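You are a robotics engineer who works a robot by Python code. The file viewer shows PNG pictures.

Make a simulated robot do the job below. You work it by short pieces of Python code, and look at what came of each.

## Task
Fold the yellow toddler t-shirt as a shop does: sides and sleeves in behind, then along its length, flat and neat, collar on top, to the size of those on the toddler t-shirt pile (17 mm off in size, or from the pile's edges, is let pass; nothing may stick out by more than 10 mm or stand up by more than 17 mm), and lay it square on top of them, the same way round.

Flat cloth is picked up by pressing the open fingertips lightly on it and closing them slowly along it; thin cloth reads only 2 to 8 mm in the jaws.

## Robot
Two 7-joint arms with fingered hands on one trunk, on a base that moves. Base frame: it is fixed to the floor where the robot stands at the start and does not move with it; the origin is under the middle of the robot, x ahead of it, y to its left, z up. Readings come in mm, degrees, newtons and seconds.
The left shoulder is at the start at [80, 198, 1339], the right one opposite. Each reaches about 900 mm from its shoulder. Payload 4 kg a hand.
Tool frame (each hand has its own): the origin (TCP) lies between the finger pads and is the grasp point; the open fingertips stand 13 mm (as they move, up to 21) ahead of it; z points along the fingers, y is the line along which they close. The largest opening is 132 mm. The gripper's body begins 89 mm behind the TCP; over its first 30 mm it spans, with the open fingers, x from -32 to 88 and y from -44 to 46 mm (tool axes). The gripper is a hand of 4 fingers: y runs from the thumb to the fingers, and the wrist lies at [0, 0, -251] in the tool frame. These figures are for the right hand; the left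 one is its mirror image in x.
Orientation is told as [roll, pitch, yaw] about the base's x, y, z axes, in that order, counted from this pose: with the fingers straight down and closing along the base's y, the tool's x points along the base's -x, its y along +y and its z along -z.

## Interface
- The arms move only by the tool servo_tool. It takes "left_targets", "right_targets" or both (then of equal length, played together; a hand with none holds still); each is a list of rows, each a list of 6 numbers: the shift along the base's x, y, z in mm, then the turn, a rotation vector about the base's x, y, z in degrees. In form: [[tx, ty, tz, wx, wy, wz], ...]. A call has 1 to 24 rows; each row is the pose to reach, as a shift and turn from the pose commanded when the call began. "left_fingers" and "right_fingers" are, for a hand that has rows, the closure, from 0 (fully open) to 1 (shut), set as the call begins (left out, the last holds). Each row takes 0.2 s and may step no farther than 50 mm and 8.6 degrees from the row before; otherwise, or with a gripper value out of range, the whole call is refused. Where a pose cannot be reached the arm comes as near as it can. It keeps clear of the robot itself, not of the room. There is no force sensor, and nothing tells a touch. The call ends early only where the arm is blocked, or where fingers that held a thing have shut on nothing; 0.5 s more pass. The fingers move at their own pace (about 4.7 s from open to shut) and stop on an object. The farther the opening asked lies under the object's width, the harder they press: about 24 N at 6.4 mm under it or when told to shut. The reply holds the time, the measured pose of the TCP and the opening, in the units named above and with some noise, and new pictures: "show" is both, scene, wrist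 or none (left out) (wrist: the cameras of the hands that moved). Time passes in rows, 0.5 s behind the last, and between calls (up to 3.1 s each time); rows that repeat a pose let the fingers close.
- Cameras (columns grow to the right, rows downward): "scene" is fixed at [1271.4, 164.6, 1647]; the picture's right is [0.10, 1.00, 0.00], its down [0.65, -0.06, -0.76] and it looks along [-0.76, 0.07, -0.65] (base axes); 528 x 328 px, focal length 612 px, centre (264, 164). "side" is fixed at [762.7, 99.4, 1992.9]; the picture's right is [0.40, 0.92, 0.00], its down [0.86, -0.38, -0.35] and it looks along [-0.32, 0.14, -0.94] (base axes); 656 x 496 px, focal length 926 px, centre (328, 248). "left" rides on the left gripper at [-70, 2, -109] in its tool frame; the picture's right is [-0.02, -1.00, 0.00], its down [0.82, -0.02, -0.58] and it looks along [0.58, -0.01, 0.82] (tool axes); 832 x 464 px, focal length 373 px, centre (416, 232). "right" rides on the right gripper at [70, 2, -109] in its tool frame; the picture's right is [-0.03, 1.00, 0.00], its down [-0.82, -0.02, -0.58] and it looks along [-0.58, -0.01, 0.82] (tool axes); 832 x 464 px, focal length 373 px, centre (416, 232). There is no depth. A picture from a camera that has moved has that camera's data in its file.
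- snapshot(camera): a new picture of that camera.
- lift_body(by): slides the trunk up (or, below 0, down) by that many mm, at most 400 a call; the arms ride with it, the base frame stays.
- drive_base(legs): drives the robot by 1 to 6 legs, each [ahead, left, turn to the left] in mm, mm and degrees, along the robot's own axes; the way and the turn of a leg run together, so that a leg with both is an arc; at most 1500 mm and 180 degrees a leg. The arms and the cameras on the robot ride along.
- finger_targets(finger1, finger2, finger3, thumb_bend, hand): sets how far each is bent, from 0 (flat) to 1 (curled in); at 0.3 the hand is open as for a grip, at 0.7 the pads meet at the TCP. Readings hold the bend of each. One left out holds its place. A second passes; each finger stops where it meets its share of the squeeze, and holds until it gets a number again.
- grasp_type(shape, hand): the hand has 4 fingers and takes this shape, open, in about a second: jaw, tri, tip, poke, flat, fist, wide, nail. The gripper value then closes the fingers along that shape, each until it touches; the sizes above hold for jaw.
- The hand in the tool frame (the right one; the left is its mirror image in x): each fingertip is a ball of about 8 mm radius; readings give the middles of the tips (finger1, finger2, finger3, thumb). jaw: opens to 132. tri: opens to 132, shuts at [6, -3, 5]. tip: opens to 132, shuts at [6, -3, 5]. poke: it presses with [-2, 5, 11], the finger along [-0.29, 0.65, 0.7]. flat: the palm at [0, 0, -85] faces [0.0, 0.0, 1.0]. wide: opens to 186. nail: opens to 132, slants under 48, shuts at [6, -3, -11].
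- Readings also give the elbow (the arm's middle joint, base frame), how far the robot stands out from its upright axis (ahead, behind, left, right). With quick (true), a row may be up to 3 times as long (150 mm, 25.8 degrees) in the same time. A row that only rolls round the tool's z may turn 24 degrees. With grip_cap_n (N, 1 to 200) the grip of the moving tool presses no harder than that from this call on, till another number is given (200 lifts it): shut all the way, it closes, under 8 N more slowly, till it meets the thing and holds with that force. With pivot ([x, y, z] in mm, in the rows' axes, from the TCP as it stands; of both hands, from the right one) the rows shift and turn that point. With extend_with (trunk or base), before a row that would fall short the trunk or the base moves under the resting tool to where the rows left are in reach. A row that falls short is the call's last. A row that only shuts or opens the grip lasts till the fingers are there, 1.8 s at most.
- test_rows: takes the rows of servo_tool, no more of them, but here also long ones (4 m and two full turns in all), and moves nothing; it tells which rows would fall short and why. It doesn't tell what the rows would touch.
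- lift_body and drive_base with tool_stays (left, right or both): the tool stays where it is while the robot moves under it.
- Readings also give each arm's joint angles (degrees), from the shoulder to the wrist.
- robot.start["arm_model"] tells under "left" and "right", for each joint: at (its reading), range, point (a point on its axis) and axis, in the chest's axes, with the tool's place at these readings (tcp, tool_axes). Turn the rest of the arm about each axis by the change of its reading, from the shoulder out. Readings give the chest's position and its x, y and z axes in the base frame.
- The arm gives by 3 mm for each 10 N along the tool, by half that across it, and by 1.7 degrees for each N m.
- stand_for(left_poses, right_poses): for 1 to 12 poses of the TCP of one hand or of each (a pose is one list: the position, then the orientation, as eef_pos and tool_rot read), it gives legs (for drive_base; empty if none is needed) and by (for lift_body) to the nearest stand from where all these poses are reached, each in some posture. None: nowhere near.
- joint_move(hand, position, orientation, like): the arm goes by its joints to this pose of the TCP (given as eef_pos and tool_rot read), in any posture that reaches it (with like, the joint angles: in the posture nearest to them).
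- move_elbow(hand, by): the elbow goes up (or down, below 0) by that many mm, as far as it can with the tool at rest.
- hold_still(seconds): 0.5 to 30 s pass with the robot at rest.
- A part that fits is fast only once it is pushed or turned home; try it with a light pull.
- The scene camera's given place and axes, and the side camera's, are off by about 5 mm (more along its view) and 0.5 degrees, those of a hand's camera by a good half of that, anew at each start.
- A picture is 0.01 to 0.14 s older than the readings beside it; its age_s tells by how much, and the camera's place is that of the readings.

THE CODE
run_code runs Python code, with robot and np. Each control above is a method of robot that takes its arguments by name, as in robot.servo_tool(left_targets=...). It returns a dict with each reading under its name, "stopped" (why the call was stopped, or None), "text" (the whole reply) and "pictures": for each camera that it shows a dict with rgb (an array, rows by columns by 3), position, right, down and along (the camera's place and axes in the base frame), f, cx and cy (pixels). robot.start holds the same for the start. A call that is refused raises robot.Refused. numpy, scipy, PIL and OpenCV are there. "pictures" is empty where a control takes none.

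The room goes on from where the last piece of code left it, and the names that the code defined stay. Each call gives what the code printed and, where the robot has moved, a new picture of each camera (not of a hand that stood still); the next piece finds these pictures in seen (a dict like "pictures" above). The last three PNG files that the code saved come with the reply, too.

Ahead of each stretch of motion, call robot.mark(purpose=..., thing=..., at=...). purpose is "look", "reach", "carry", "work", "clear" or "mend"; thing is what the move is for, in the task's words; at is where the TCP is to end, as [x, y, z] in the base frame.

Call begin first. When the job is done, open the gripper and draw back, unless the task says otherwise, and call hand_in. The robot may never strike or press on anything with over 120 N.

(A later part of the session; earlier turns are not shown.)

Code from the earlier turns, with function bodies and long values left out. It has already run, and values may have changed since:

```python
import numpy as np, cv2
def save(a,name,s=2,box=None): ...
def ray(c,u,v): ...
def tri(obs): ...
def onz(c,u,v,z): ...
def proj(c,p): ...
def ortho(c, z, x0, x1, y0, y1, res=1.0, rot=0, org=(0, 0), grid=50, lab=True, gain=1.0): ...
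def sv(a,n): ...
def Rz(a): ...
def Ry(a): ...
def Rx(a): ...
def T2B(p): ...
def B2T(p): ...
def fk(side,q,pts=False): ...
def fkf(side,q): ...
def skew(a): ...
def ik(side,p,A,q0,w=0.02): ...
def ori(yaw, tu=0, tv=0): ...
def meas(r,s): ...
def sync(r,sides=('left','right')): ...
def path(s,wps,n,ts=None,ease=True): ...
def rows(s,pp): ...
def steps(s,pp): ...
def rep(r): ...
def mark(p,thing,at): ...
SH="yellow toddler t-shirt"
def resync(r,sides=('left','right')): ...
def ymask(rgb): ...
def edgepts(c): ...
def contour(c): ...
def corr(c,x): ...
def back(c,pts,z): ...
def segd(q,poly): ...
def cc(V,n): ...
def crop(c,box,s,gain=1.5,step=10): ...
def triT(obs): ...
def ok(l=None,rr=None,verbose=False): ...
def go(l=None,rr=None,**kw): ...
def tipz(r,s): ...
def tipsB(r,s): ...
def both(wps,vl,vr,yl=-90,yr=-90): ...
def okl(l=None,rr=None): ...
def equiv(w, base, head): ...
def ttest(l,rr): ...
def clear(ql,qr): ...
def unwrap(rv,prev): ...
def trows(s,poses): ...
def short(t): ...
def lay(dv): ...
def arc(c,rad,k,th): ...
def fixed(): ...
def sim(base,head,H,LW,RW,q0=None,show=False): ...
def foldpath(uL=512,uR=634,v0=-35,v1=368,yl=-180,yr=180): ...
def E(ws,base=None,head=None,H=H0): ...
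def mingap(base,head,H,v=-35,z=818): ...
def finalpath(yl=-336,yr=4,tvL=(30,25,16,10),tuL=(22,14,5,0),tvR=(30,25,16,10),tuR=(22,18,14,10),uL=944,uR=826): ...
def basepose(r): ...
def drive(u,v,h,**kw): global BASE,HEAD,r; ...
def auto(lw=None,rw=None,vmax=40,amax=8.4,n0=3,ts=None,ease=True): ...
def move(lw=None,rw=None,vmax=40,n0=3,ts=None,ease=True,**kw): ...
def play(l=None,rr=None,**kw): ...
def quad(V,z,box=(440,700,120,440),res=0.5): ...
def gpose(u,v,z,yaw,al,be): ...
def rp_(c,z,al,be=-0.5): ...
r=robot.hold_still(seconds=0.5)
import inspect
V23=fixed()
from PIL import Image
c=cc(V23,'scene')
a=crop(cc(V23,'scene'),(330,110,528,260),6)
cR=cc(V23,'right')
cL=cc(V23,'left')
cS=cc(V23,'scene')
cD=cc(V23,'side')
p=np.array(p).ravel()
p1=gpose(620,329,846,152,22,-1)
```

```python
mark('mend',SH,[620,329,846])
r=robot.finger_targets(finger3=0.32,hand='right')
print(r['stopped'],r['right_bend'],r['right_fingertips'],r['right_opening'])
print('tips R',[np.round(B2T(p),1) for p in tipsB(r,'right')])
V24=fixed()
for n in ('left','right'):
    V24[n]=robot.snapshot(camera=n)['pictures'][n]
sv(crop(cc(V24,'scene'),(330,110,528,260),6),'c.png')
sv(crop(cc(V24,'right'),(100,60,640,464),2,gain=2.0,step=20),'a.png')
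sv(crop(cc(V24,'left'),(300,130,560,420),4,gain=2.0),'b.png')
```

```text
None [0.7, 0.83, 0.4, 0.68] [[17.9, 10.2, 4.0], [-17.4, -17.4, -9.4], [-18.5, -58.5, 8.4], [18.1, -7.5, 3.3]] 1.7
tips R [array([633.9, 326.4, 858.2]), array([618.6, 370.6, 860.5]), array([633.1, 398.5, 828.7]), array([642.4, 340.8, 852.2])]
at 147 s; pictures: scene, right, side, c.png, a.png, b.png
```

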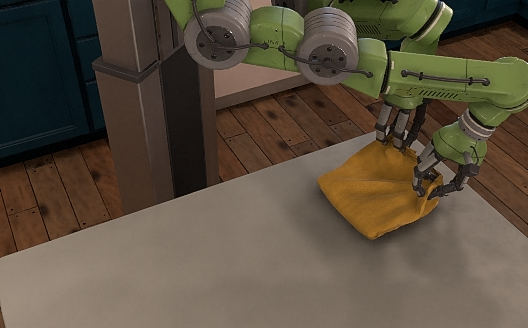

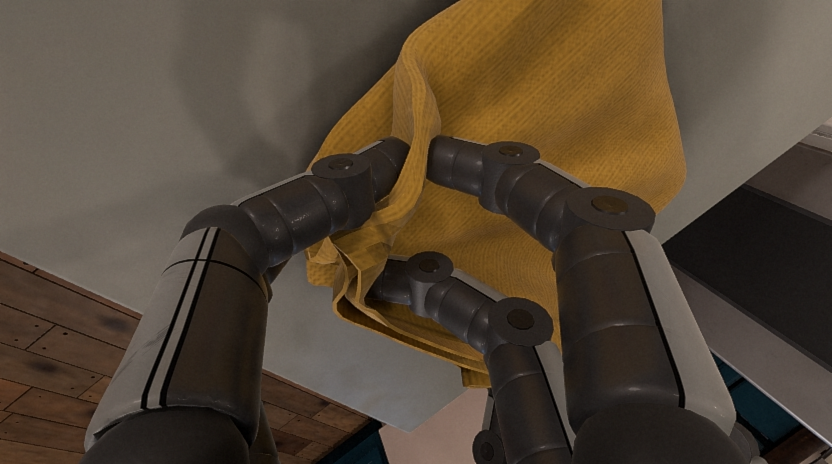

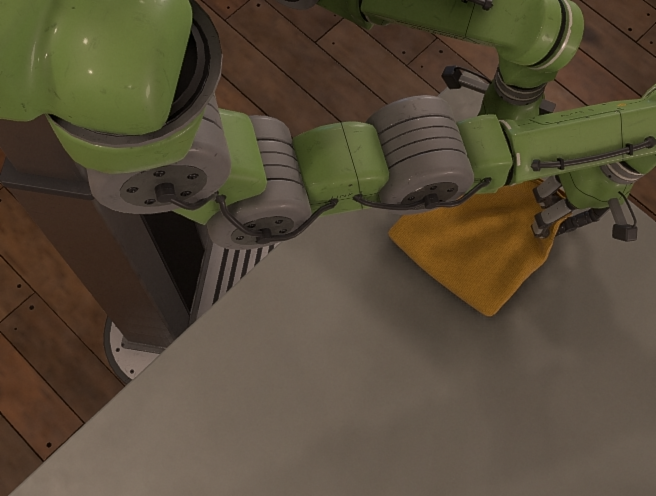

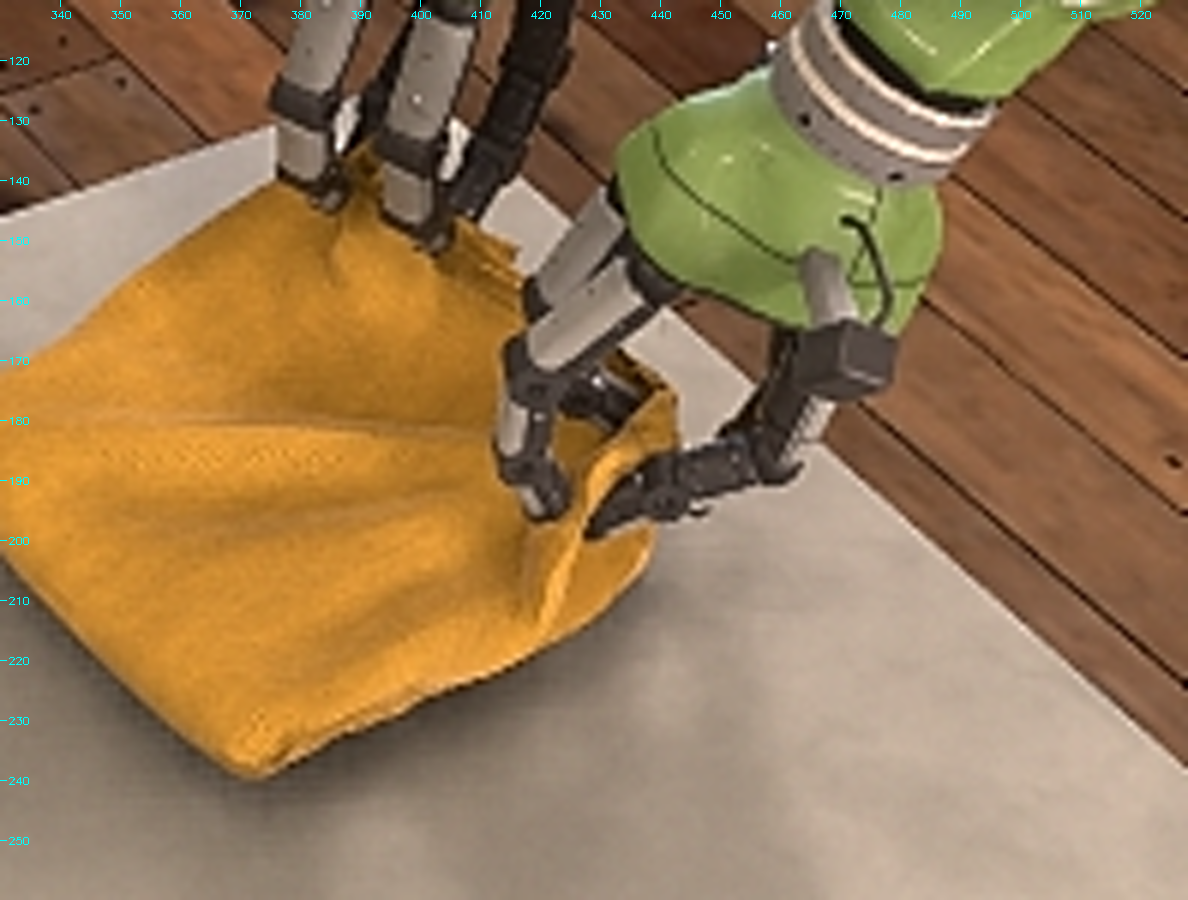

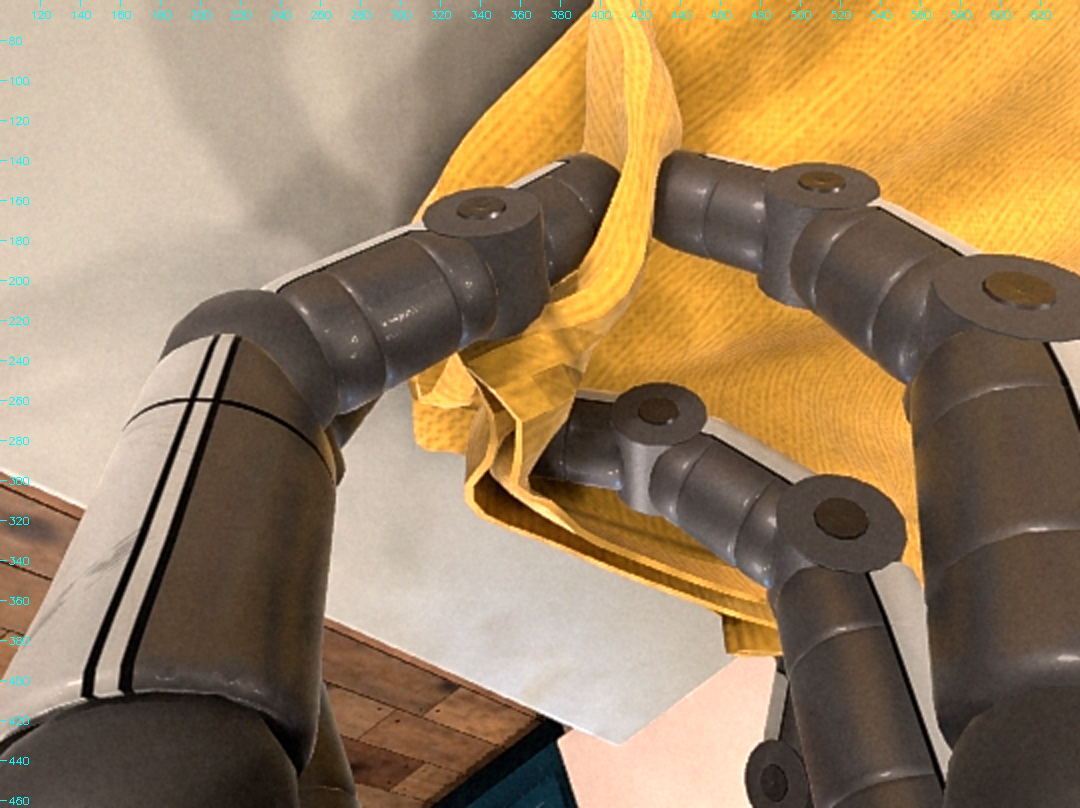

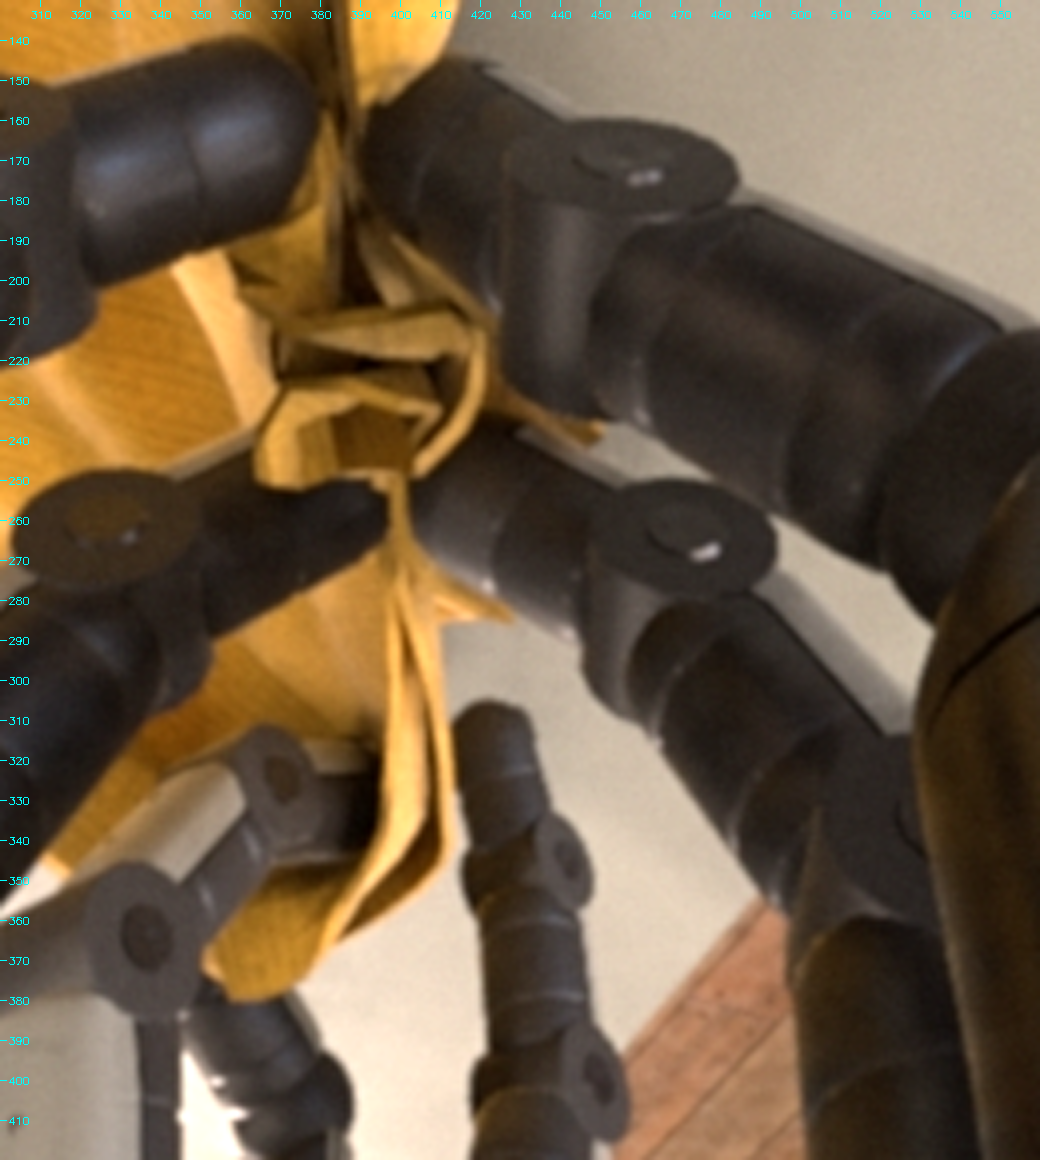

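```python
r=robot.finger_targets(finger2=0.69,hand='right')
print(r['stopped'],r['right_bend'],r['right_fingertips'],r['right_opening'])
T=[np.round(B2T(p),1) for p in tipsB(r,'right')]
print('tips R',T)
V25=fixed()
for n in ('left','right'):
    V25[n]=robot.snapshot(camera=n)['pictures'][n]
sv(crop(cc(V25,'scene'),(330,110,528,260),6),'c.png')
sv(crop(cc(V25,'right'),(100,60,640,464),2,gain=2.0,step=20),'a.png')
sv(crop(cc(V25,'left'),(300,130,560,420),4,gain=2.0),'b.png')
```

```text
None [0.7, 0.7, 0.32, 0.68] [[17.9, 10.2, 4.0], [-18.3, 9.4, 4.8], [-17.8, -71.1, 6.0], [18.1, -7.5, 3.3]] 1.5
tips R [array([634.3, 326.6, 858.2]), array([603.1, 345.1, 857.4]), array([640.5, 409.2, 826.1]), array([642.7, 340.9, 852.2])]
at 148 s; pictures: scene, side, c.png, a.png, b.png
```

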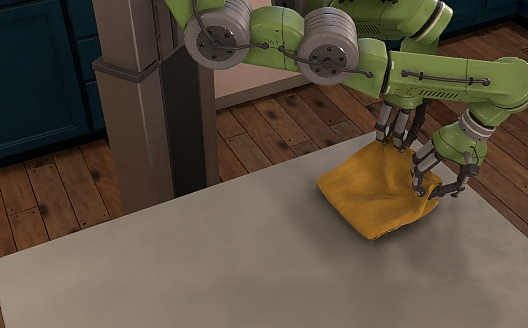

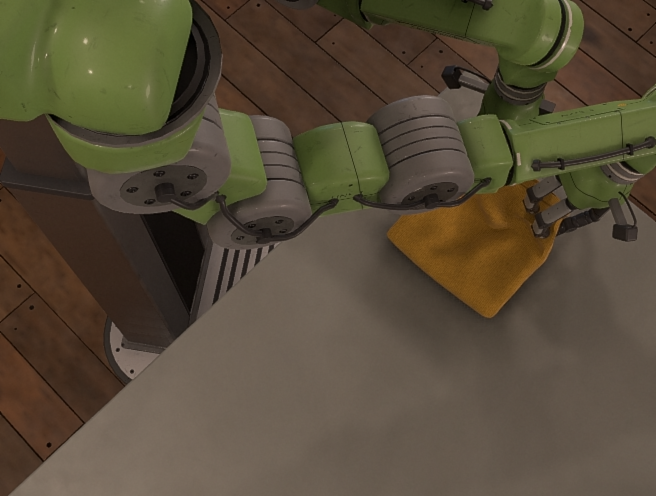

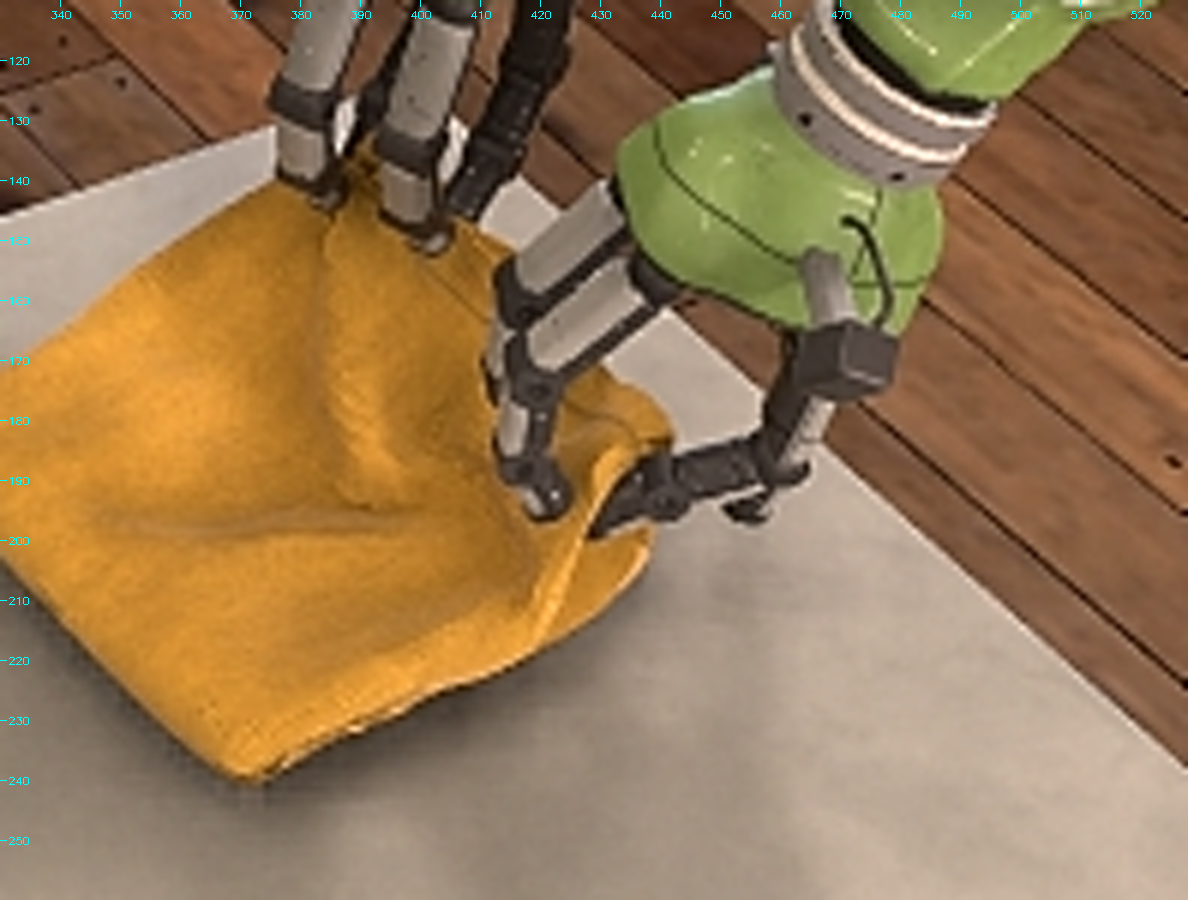

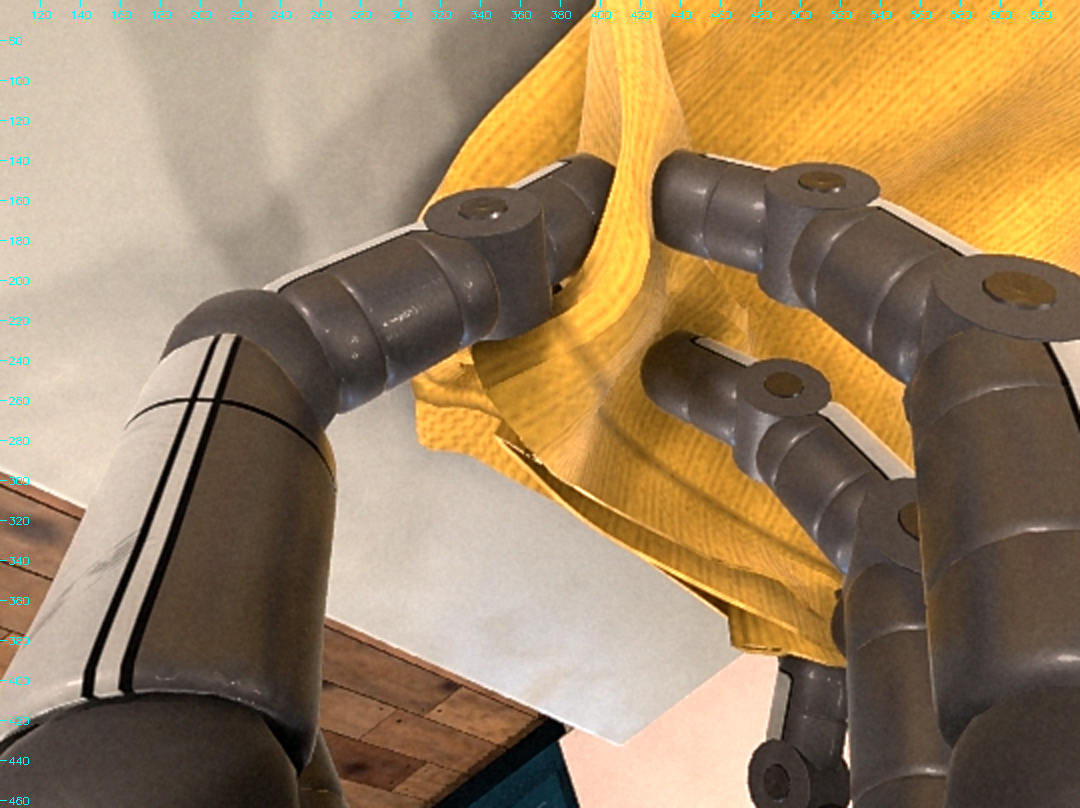

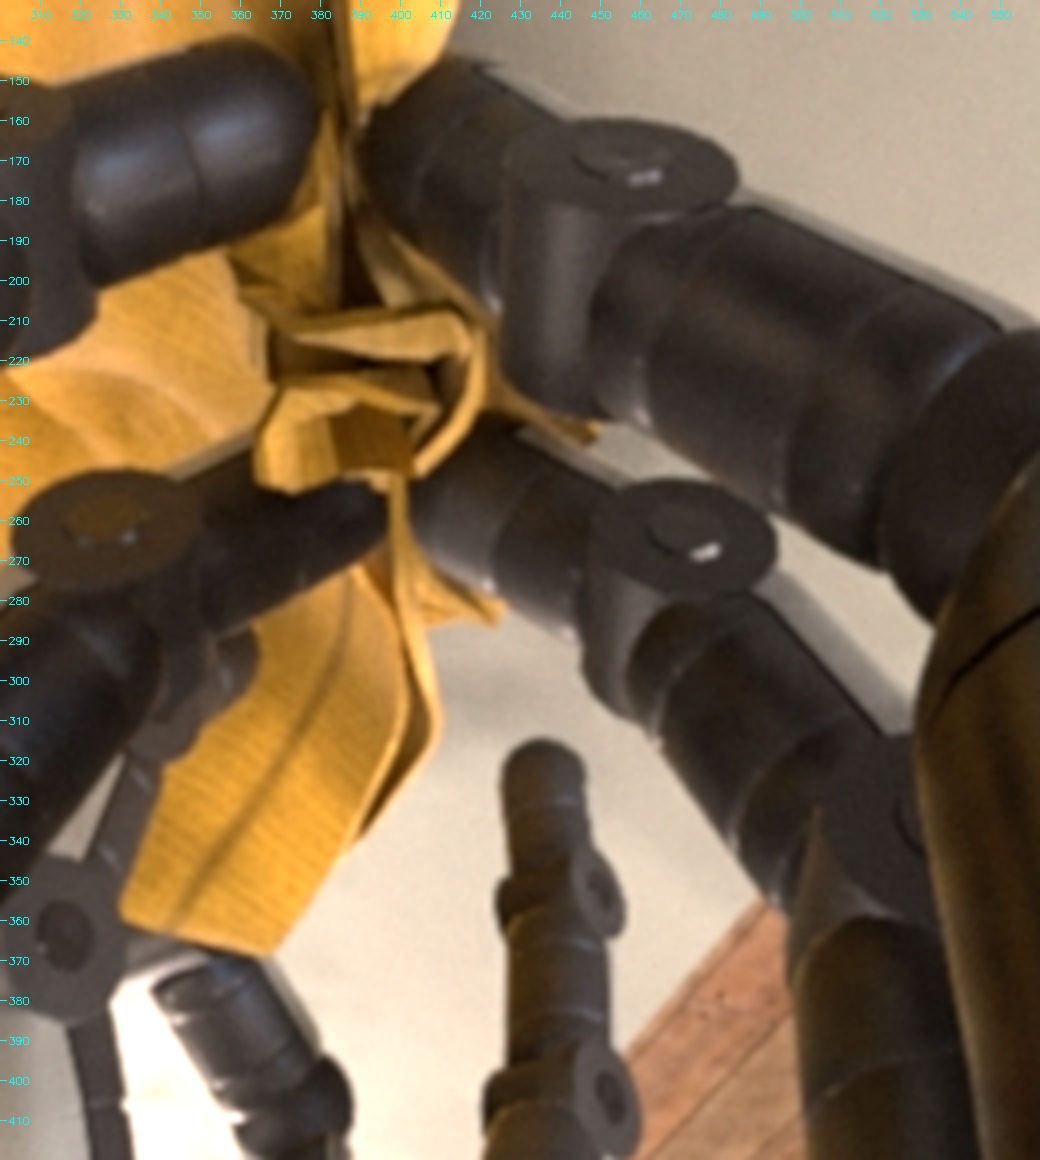

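```python
cR=cc(V25,'right');cL=cc(V25,'left');cS=cc(V25,'scene')
print(triT([(cR,309,283),(cL,425,284)]),triT([(cR,307,252),(cL,425,284)]),triT([(cR,310,171),(cS,437,204)]))
move(None,[gpose(620,329,845,152,22,-1)],n0=4)
T=[np.round(B2T(p),1) for p in tipsB(r,'right')]
print('tips R',T,r['right_bend'])
V26=fixed()
for n in ('left','right'):
    V26[n]=robot.snapshot(camera=n)['pictures'][n]
sv(crop(cc(V26,'scene'),(330,110,528,260),6),'c.png')
sv(crop(cc(V26,'right'),(100,60,640,464),2,gain=2.0,step=20),'a.png')
sv(crop(cc(V26,'left'),(300,130,560,420),4,gain=2.0),'b.png')
```

```text
(array([607.1, 396.7, 828.5]), [4.6, 4.6]) (array([613.7, 394.6, 819.3]), [0.0, 0.0]) (array([642.1, 367.4, 821. ]), [1.1, 1.1])
rows 4
t 148.8 stopped None chest z 1330.6
left [519.1 352.  894.8] err [ 0.1  0.  -0.2] aerr [ 0.  -0.   0.1] open 0.0 q [ -21.  -29.   68.   70.   58. -139.  -30.]
   tips y [17.4 11.5 -4.8 -1.4] z [4.7 6.7 6.1 4.5] lowest [883.3 881.4 880.6 881.9] bend [0.65, 0.68, 0.71, 0.7]
right [620.2 329.1 845.4] err [0.2 0.1 0.4] aerr [-0.1 -0.  -0. ] open 1.5 q [-23.  20.  47.  18. 128. 137. -53.]
   tips y [ 10.2   9.4 -71.1  -7.5] z [4.  4.8 6.  3.3] lowest [837.4 836.6 805.4 831.4] bend [0.7, 0.69, 0.32, 0.68]
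tips R [array([630.2, 310.7, 845.4]), array([599.1, 329.1, 844.6]), array([636.4, 393.3, 813.4]), array([638.7, 325. , 839.4])] [0.7, 0.69, 0.32, 0.68]
at 149 s; pictures: scene, right, side, c.png, a.png, b.png
```

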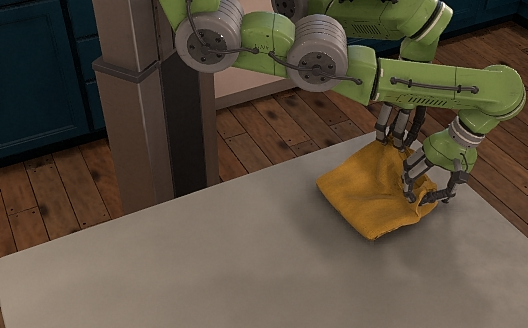

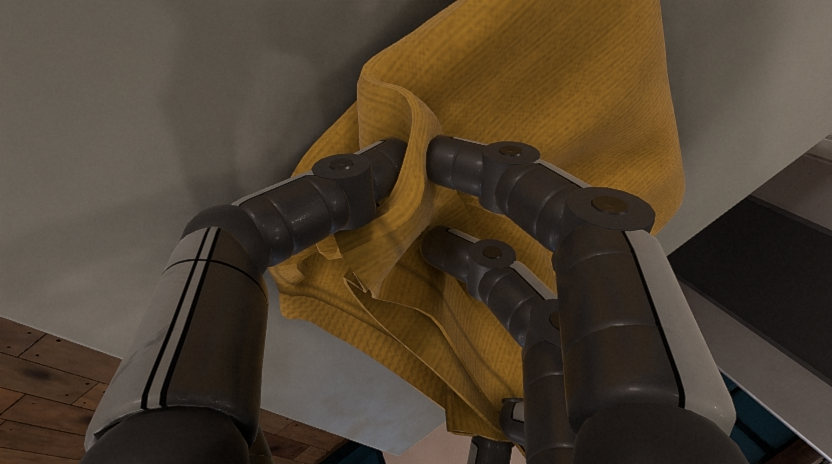

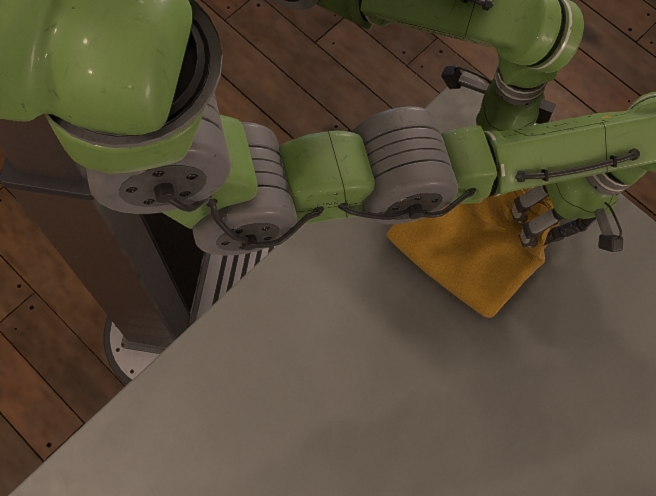

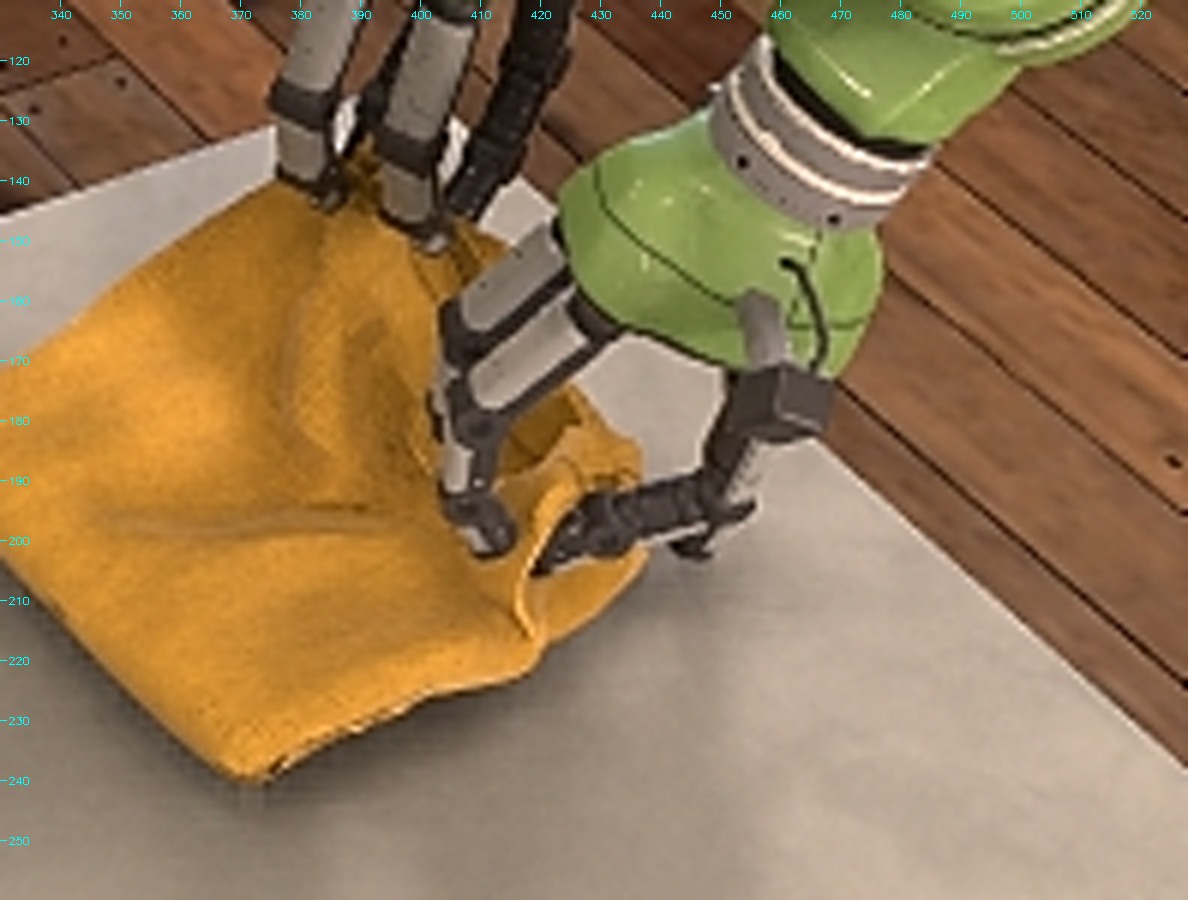

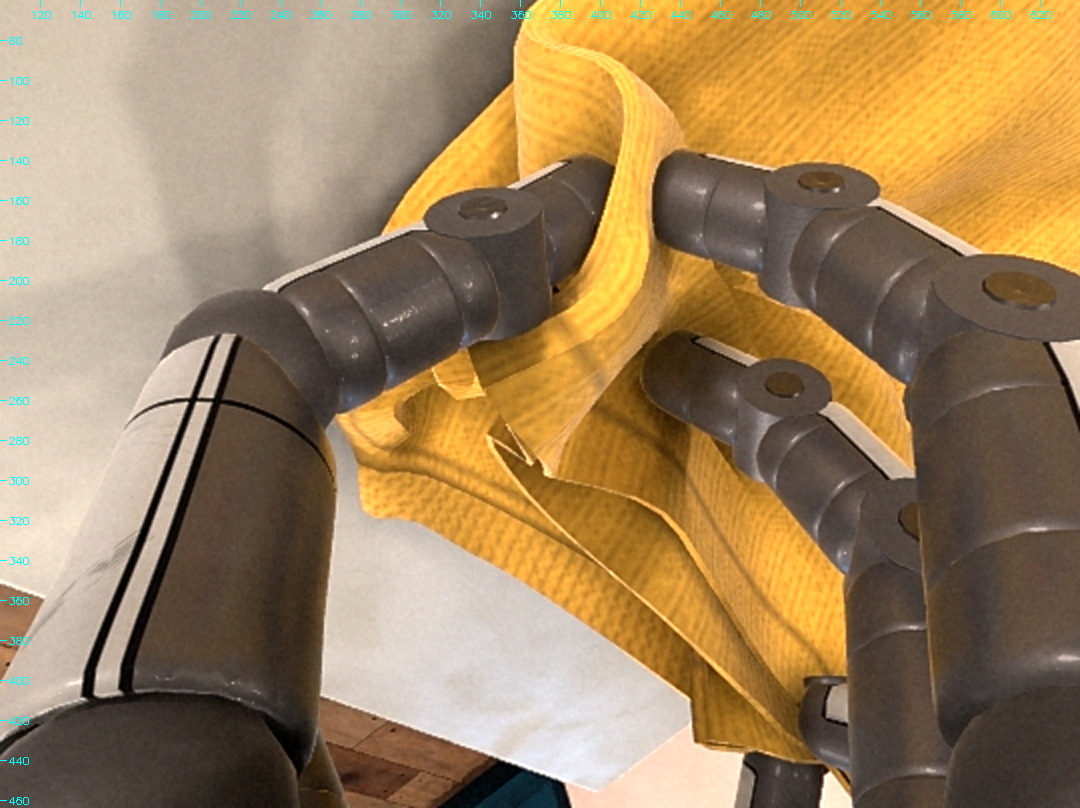

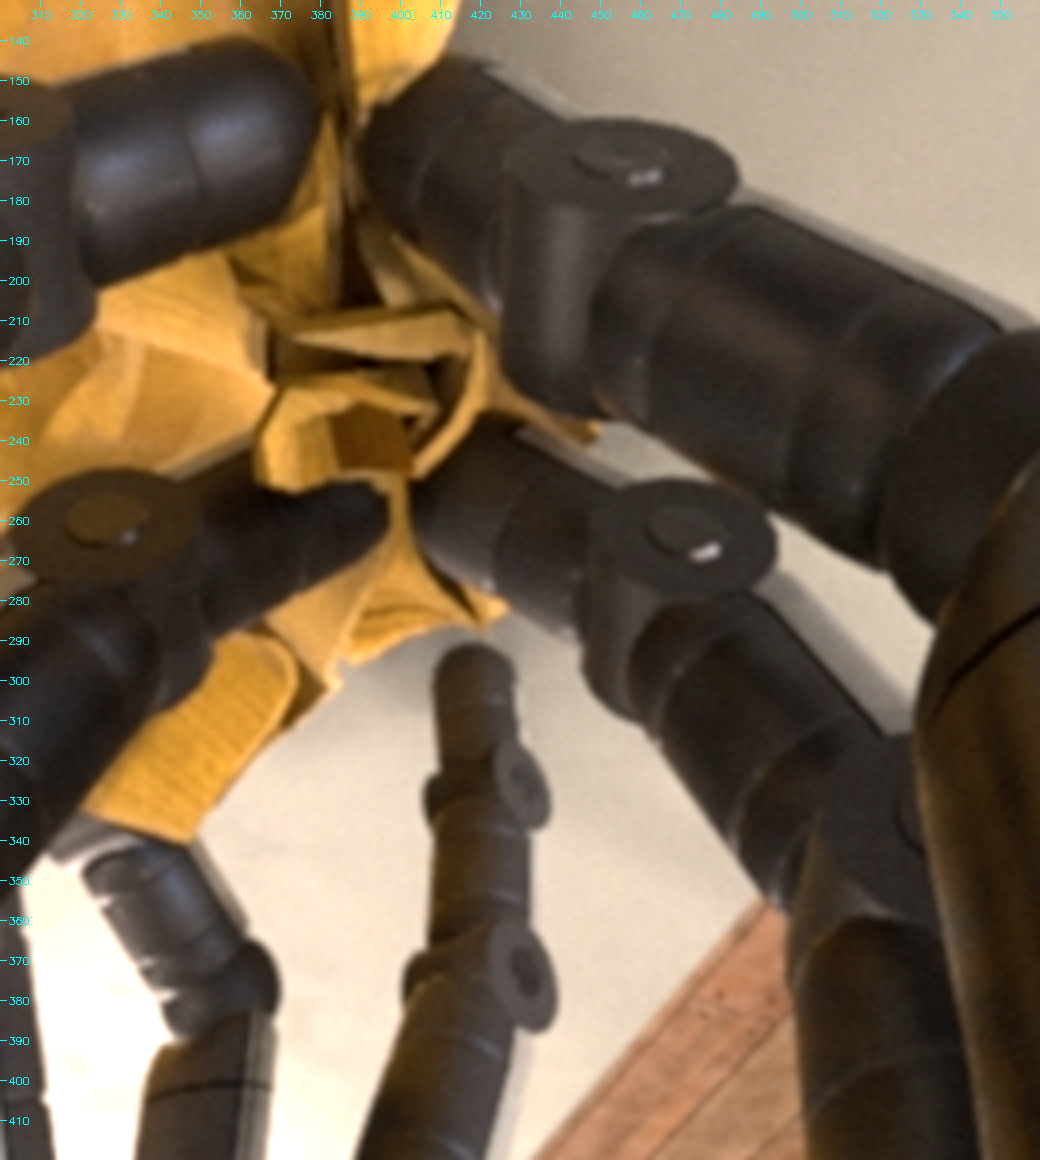

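```python
cR=cc(V26,'right');cL=cc(V26,'left');cS=cc(V26,'scene');cR5=cc(V25,'right')
print('collar tip',triT([(cR,283,318),(cR5,309,283),(cS,433,183)]),triT([(cR,283,318),(cL,426,282)]),triT([(cR,283,318),(cS,433,183)]))
print('seam',triT([(cR,270,266),(cL,421,286)]),triT([(cR,270,266),(cS,436.5,190)]))
for z in (815,820,825,830):
    print(z,[np.round(B2T(p),0) for p in back(cR,[(283,318),(270,266),(293,175),(305,155),(330,335)],z)])
```

```text
collar tip (array([577. , 418.2, 795.6]), [2.4, 3.6, 5.4]) (array([606. , 395.6, 827.7]), [3.5, 3.5]) (array([566. , 427.5, 784.5]), [3.5, 3.5])
seam (array([620.5, 392.4, 814.5]), [1.7, 1.7]) (array([626.8, 379.7, 835.2]), [6.0, 6.0])
815 [array([703., 160., 815.]), array([721., 134., 815.]), array([731.,  94., 815.]), array([731.,  85., 815.]), array([676., 165., 815.])]
820 [array([706., 155., 820.]), array([723., 131., 820.]), array([733.,  92., 820.]), array([732.,  84., 820.]), array([679., 160., 820.])]
825 [array([709., 151., 825.]), array([725., 128., 825.]), array([734.,  90., 825.]), array([734.,  82., 825.]), array([683., 156., 825.])]
830 [array([711., 147., 830.]), array([727., 124., 830.]), array([736.,  88., 830.]), array([736.,  81., 830.]), array([687., 151., 830.])]
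at 149 s; pictures: none, as the robot has not moved
```

```python
for z in (812,816,820,825,830):
    print(z,[np.round(p,0) for p in back(cR,[(283,318),(270,266),(293,175),(305,155)],z)])
print(triT([(cR,283,318),(cR5,309,283)]),triT([(cR,280,298),(cR5,308,263)]),triT([(cR,278,283),(cR5,307,252)]))
print(triT([(cR,293,175),(cS,437,204)]))
sv(crop(cR,(240,120,420,360),6,gain=2.2,step=10),'a.png')
sv(crop(cR5,(260,100,440,340),6,gain=2.2,step=10),'b.png')
sv(crop(cS,(400,160,470,230),14,gain=1.3,step=5),'c.png')
```

```text
812 [array([593., 409., 812.]), array([619., 392., 812.]), array([644., 357., 812.]), array([647., 349., 812.])]
816 [array([596., 407., 816.]), array([622., 390., 816.]), array([646., 356., 816.]), array([649., 348., 816.])]
820 [array([599., 404., 820.]), array([624., 388., 820.]), array([647., 355., 820.]), array([650., 347., 820.])]
825 [array([603., 401., 825.]), array([627., 386., 825.]), array([649., 354., 825.]), array([652., 347., 825.])]
830 [array([607., 398., 830.]), array([630., 383., 830.]), array([652., 353., 830.]), array([654., 346., 830.])]
(array([593.6, 408.8, 812.5]), [0.4, 0.4]) (array([604.5, 400.5, 813.7]), [0.3, 0.3]) (array([603.9, 400.2, 803.8]), [0.4, 0.4])
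(array([656.2, 350.5, 841.7]), [0.4, 0.4])
at 149 s; pictures: a.png, b.png, c.png
```

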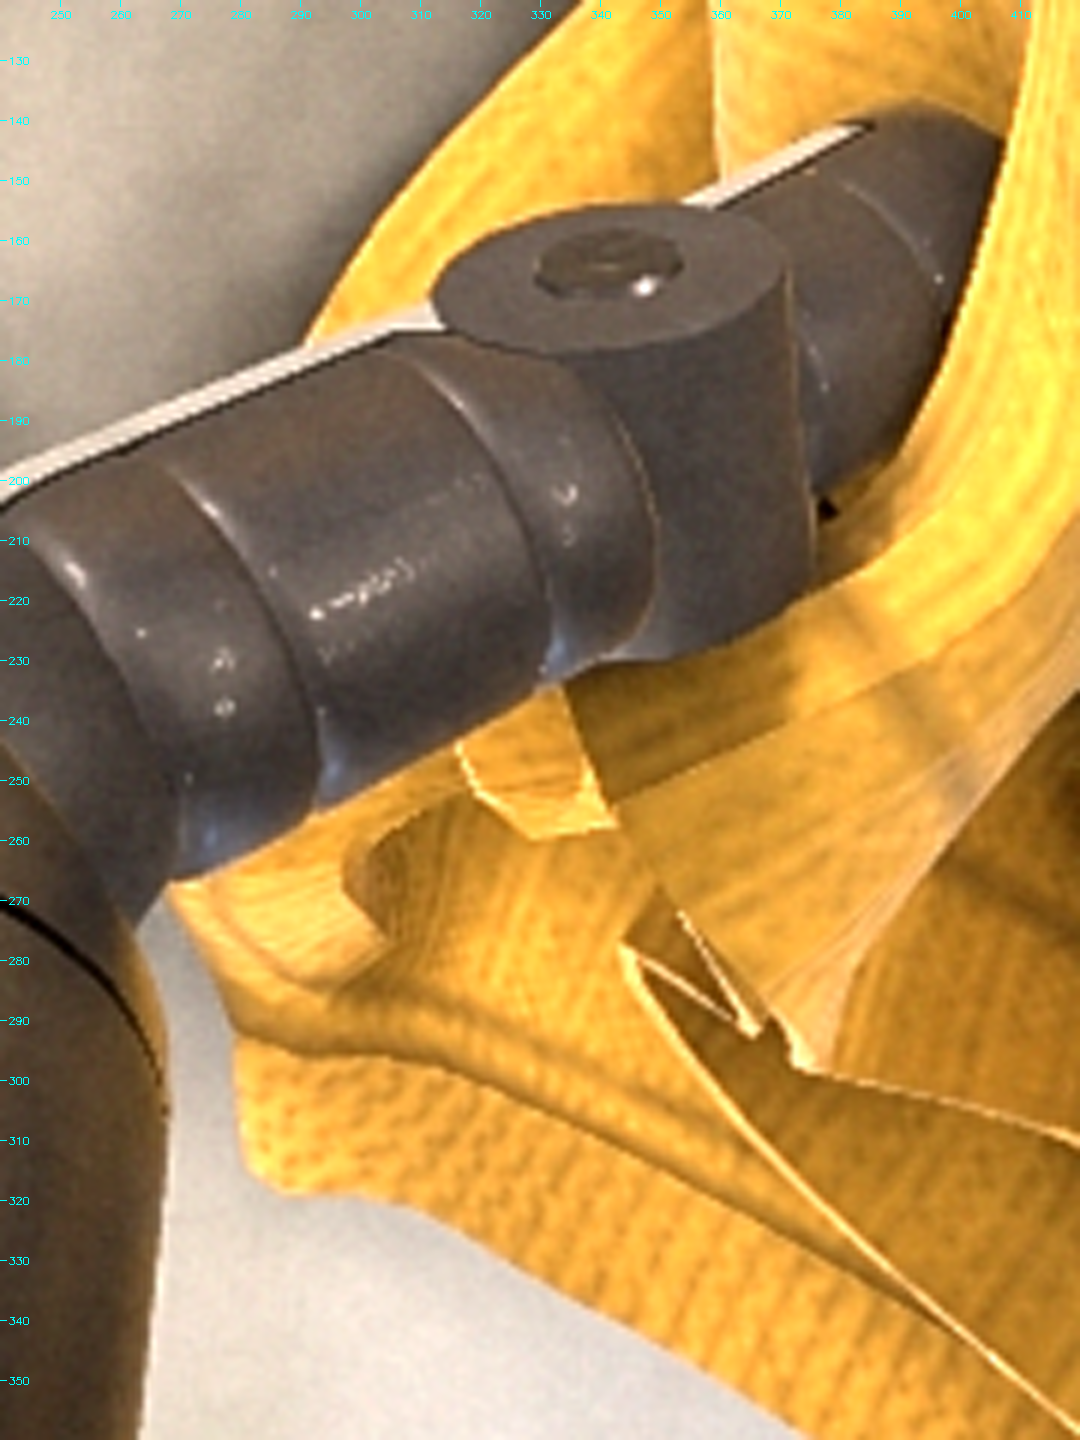

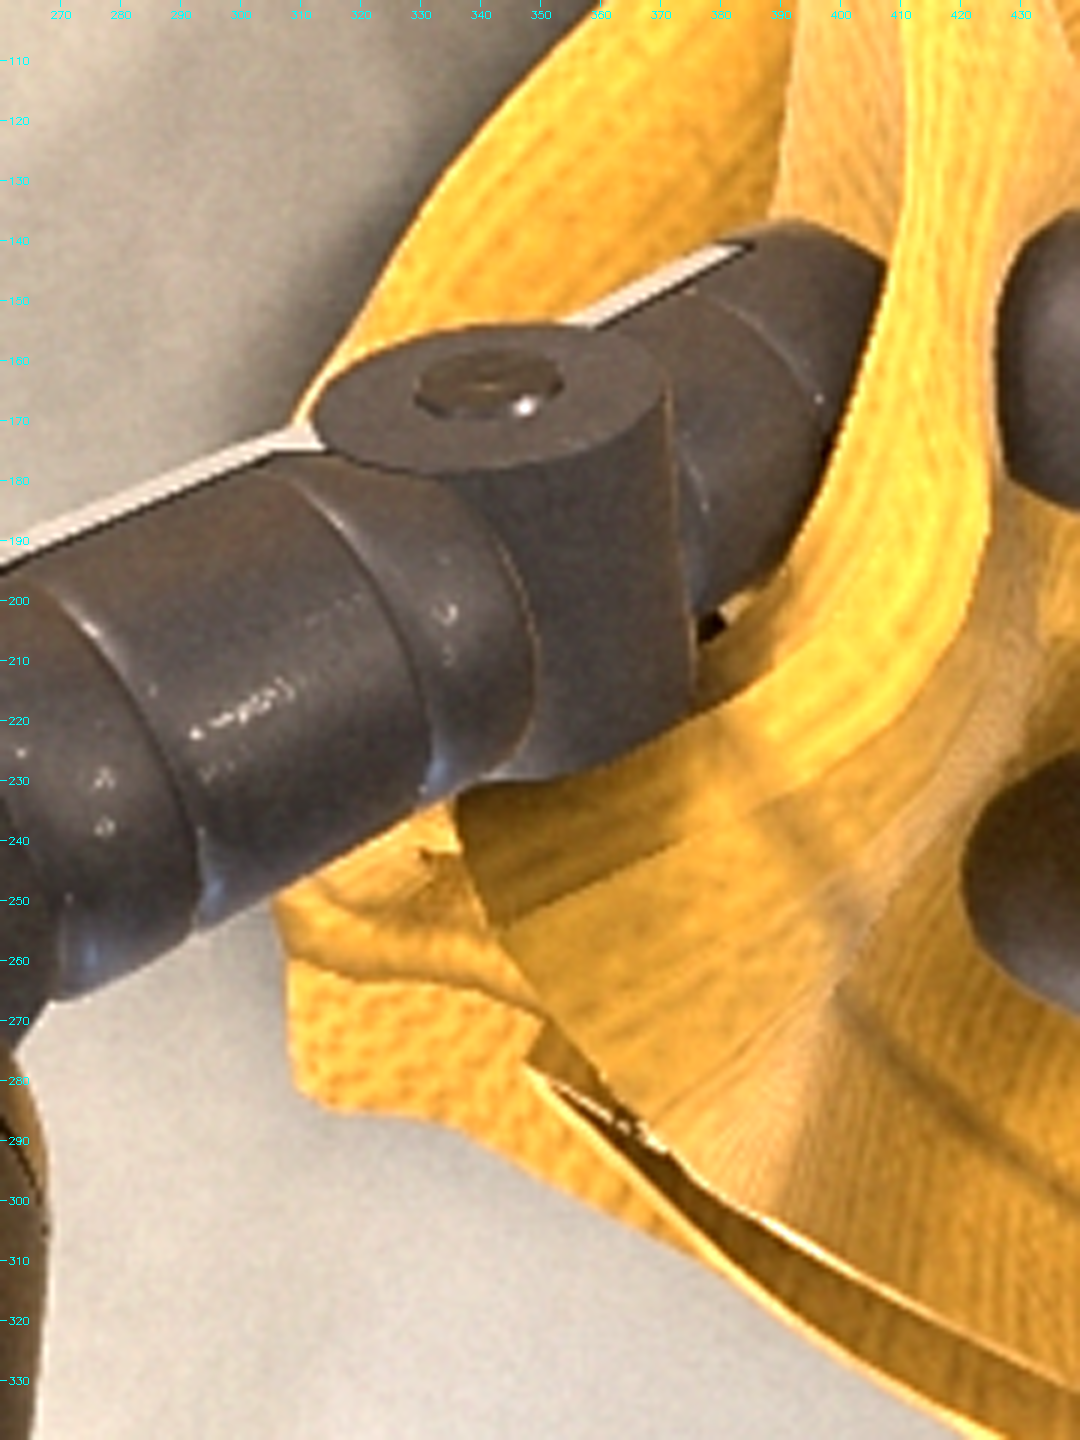

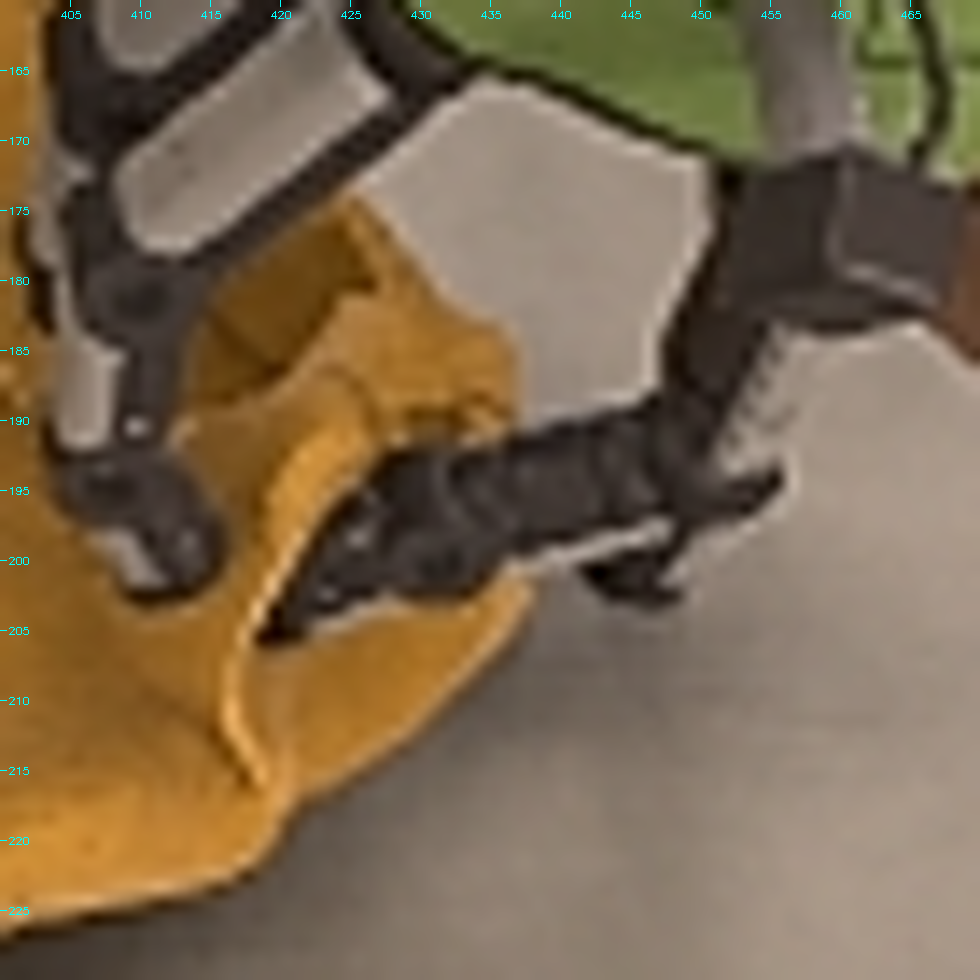

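```python
f3=tipsB(r,'right')[2]
print(proj(cL,f3),proj(cS,f3),proj(cR,f3))
th=tipsB(r,'right')[3]; print('thumb',proj(cL,th),proj(cS,th),proj(cR,th))
f1=tipsB(r,'right')[0]; print('f1',proj(cL,f1),proj(cS,f1),proj(cR,f1))
sv(crop(cL,(360,250,460,340),12,gain=1.6,step=5),'a.png')
```

```text
[412.2 298.1] [445.3 201.1] [234.3 247.6]
thumb [308.  295.5] [420.3 203.4] [391.9 160.6]
f1 [284.7 286.3] [411.9 200.7] [446.4 158.8]
at 149 s; pictures: a.png
```

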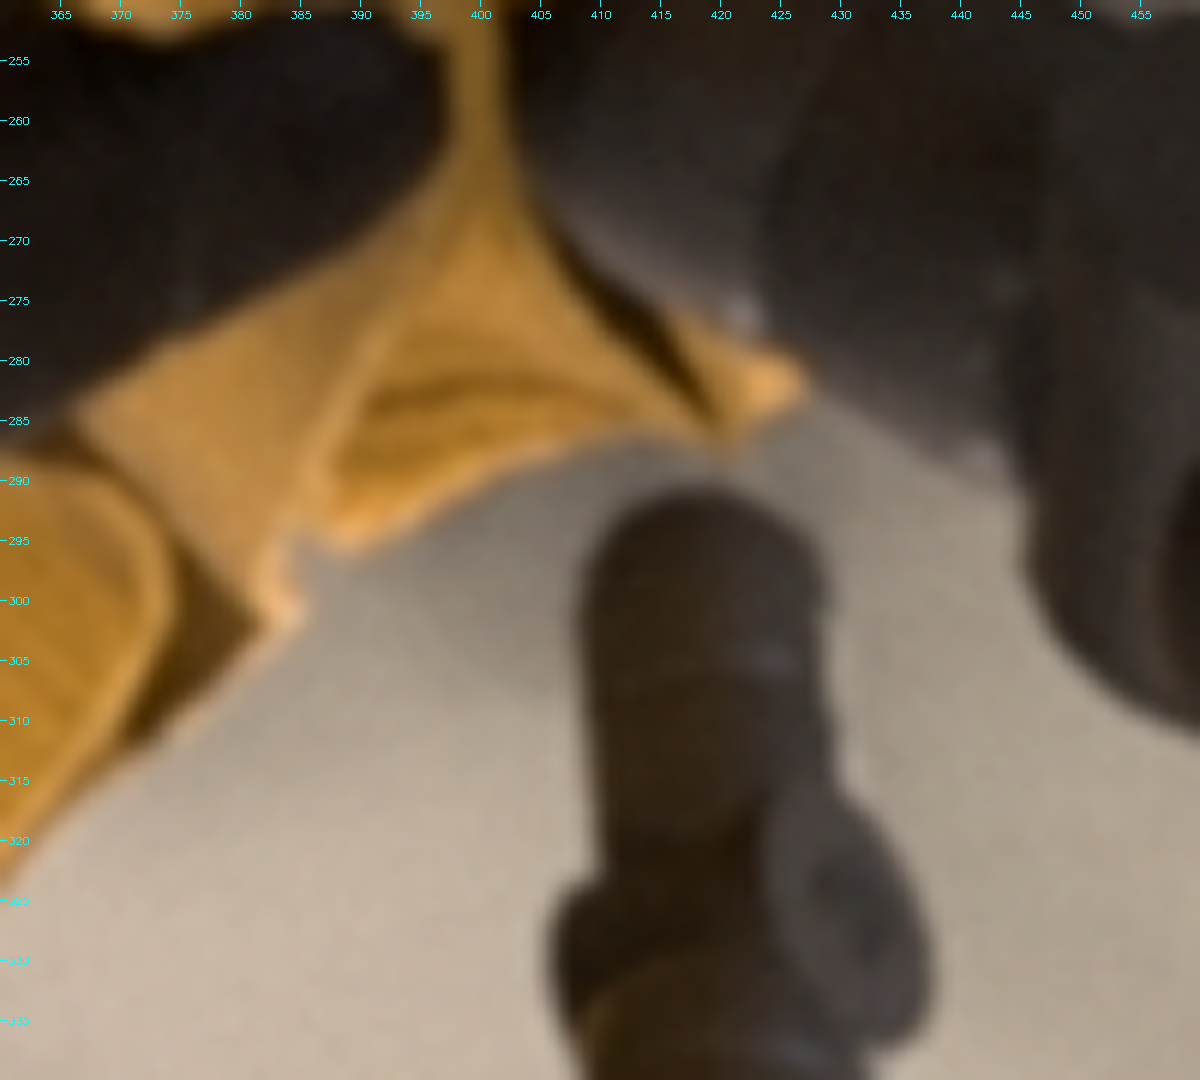

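```python
for a in [(283,317),(279,294),(270,266)]:
    for b in [(420.5,279),(415,284)]:
        print(a,b,triT([(cR,*a),(cL,*b)]))
print('corner',triT([(cL,382,293),(cS,438,202.5)]))
print('rib',triT([(cL,420.5,279),(cS,436,184)]),triT([(cL,415,284),(cS,436,184)]),triT([(cR,283,317),(cS,436,184)]))
```

```text
(283, 317) (420.5, 279) (array([606.4, 393.3, 827.4]), [5.4, 5.4])
(283, 317) (415, 284) (array([609.1, 391. , 830.8]), [5.6, 5.6])
(279, 294) (420.5, 279) (array([611.2, 392.6, 820.3]), [2.7, 2.7])
(279, 294) (415, 284) (array([614. , 390.3, 824. ]), [3.0, 3.0])
(270, 266) (420.5, 279) (array([618.5, 392.2, 810.9]), [0.1, 0.1])
(270, 266) (415, 284) (array([621. , 389.9, 815. ]), [0.3, 0.3])
corner (array([637. , 372. , 818.8]), [1.2, 1.2])
rib (array([602.7, 389.9, 830.7]), [3.0, 3.0]) (array([605.2, 387.4, 833.9]), [2.9, 2.9]) (array([586.9, 412.4, 807.4]), [2.0, 2.0])
at 149 s; pictures: none, as the robot has not moved
```

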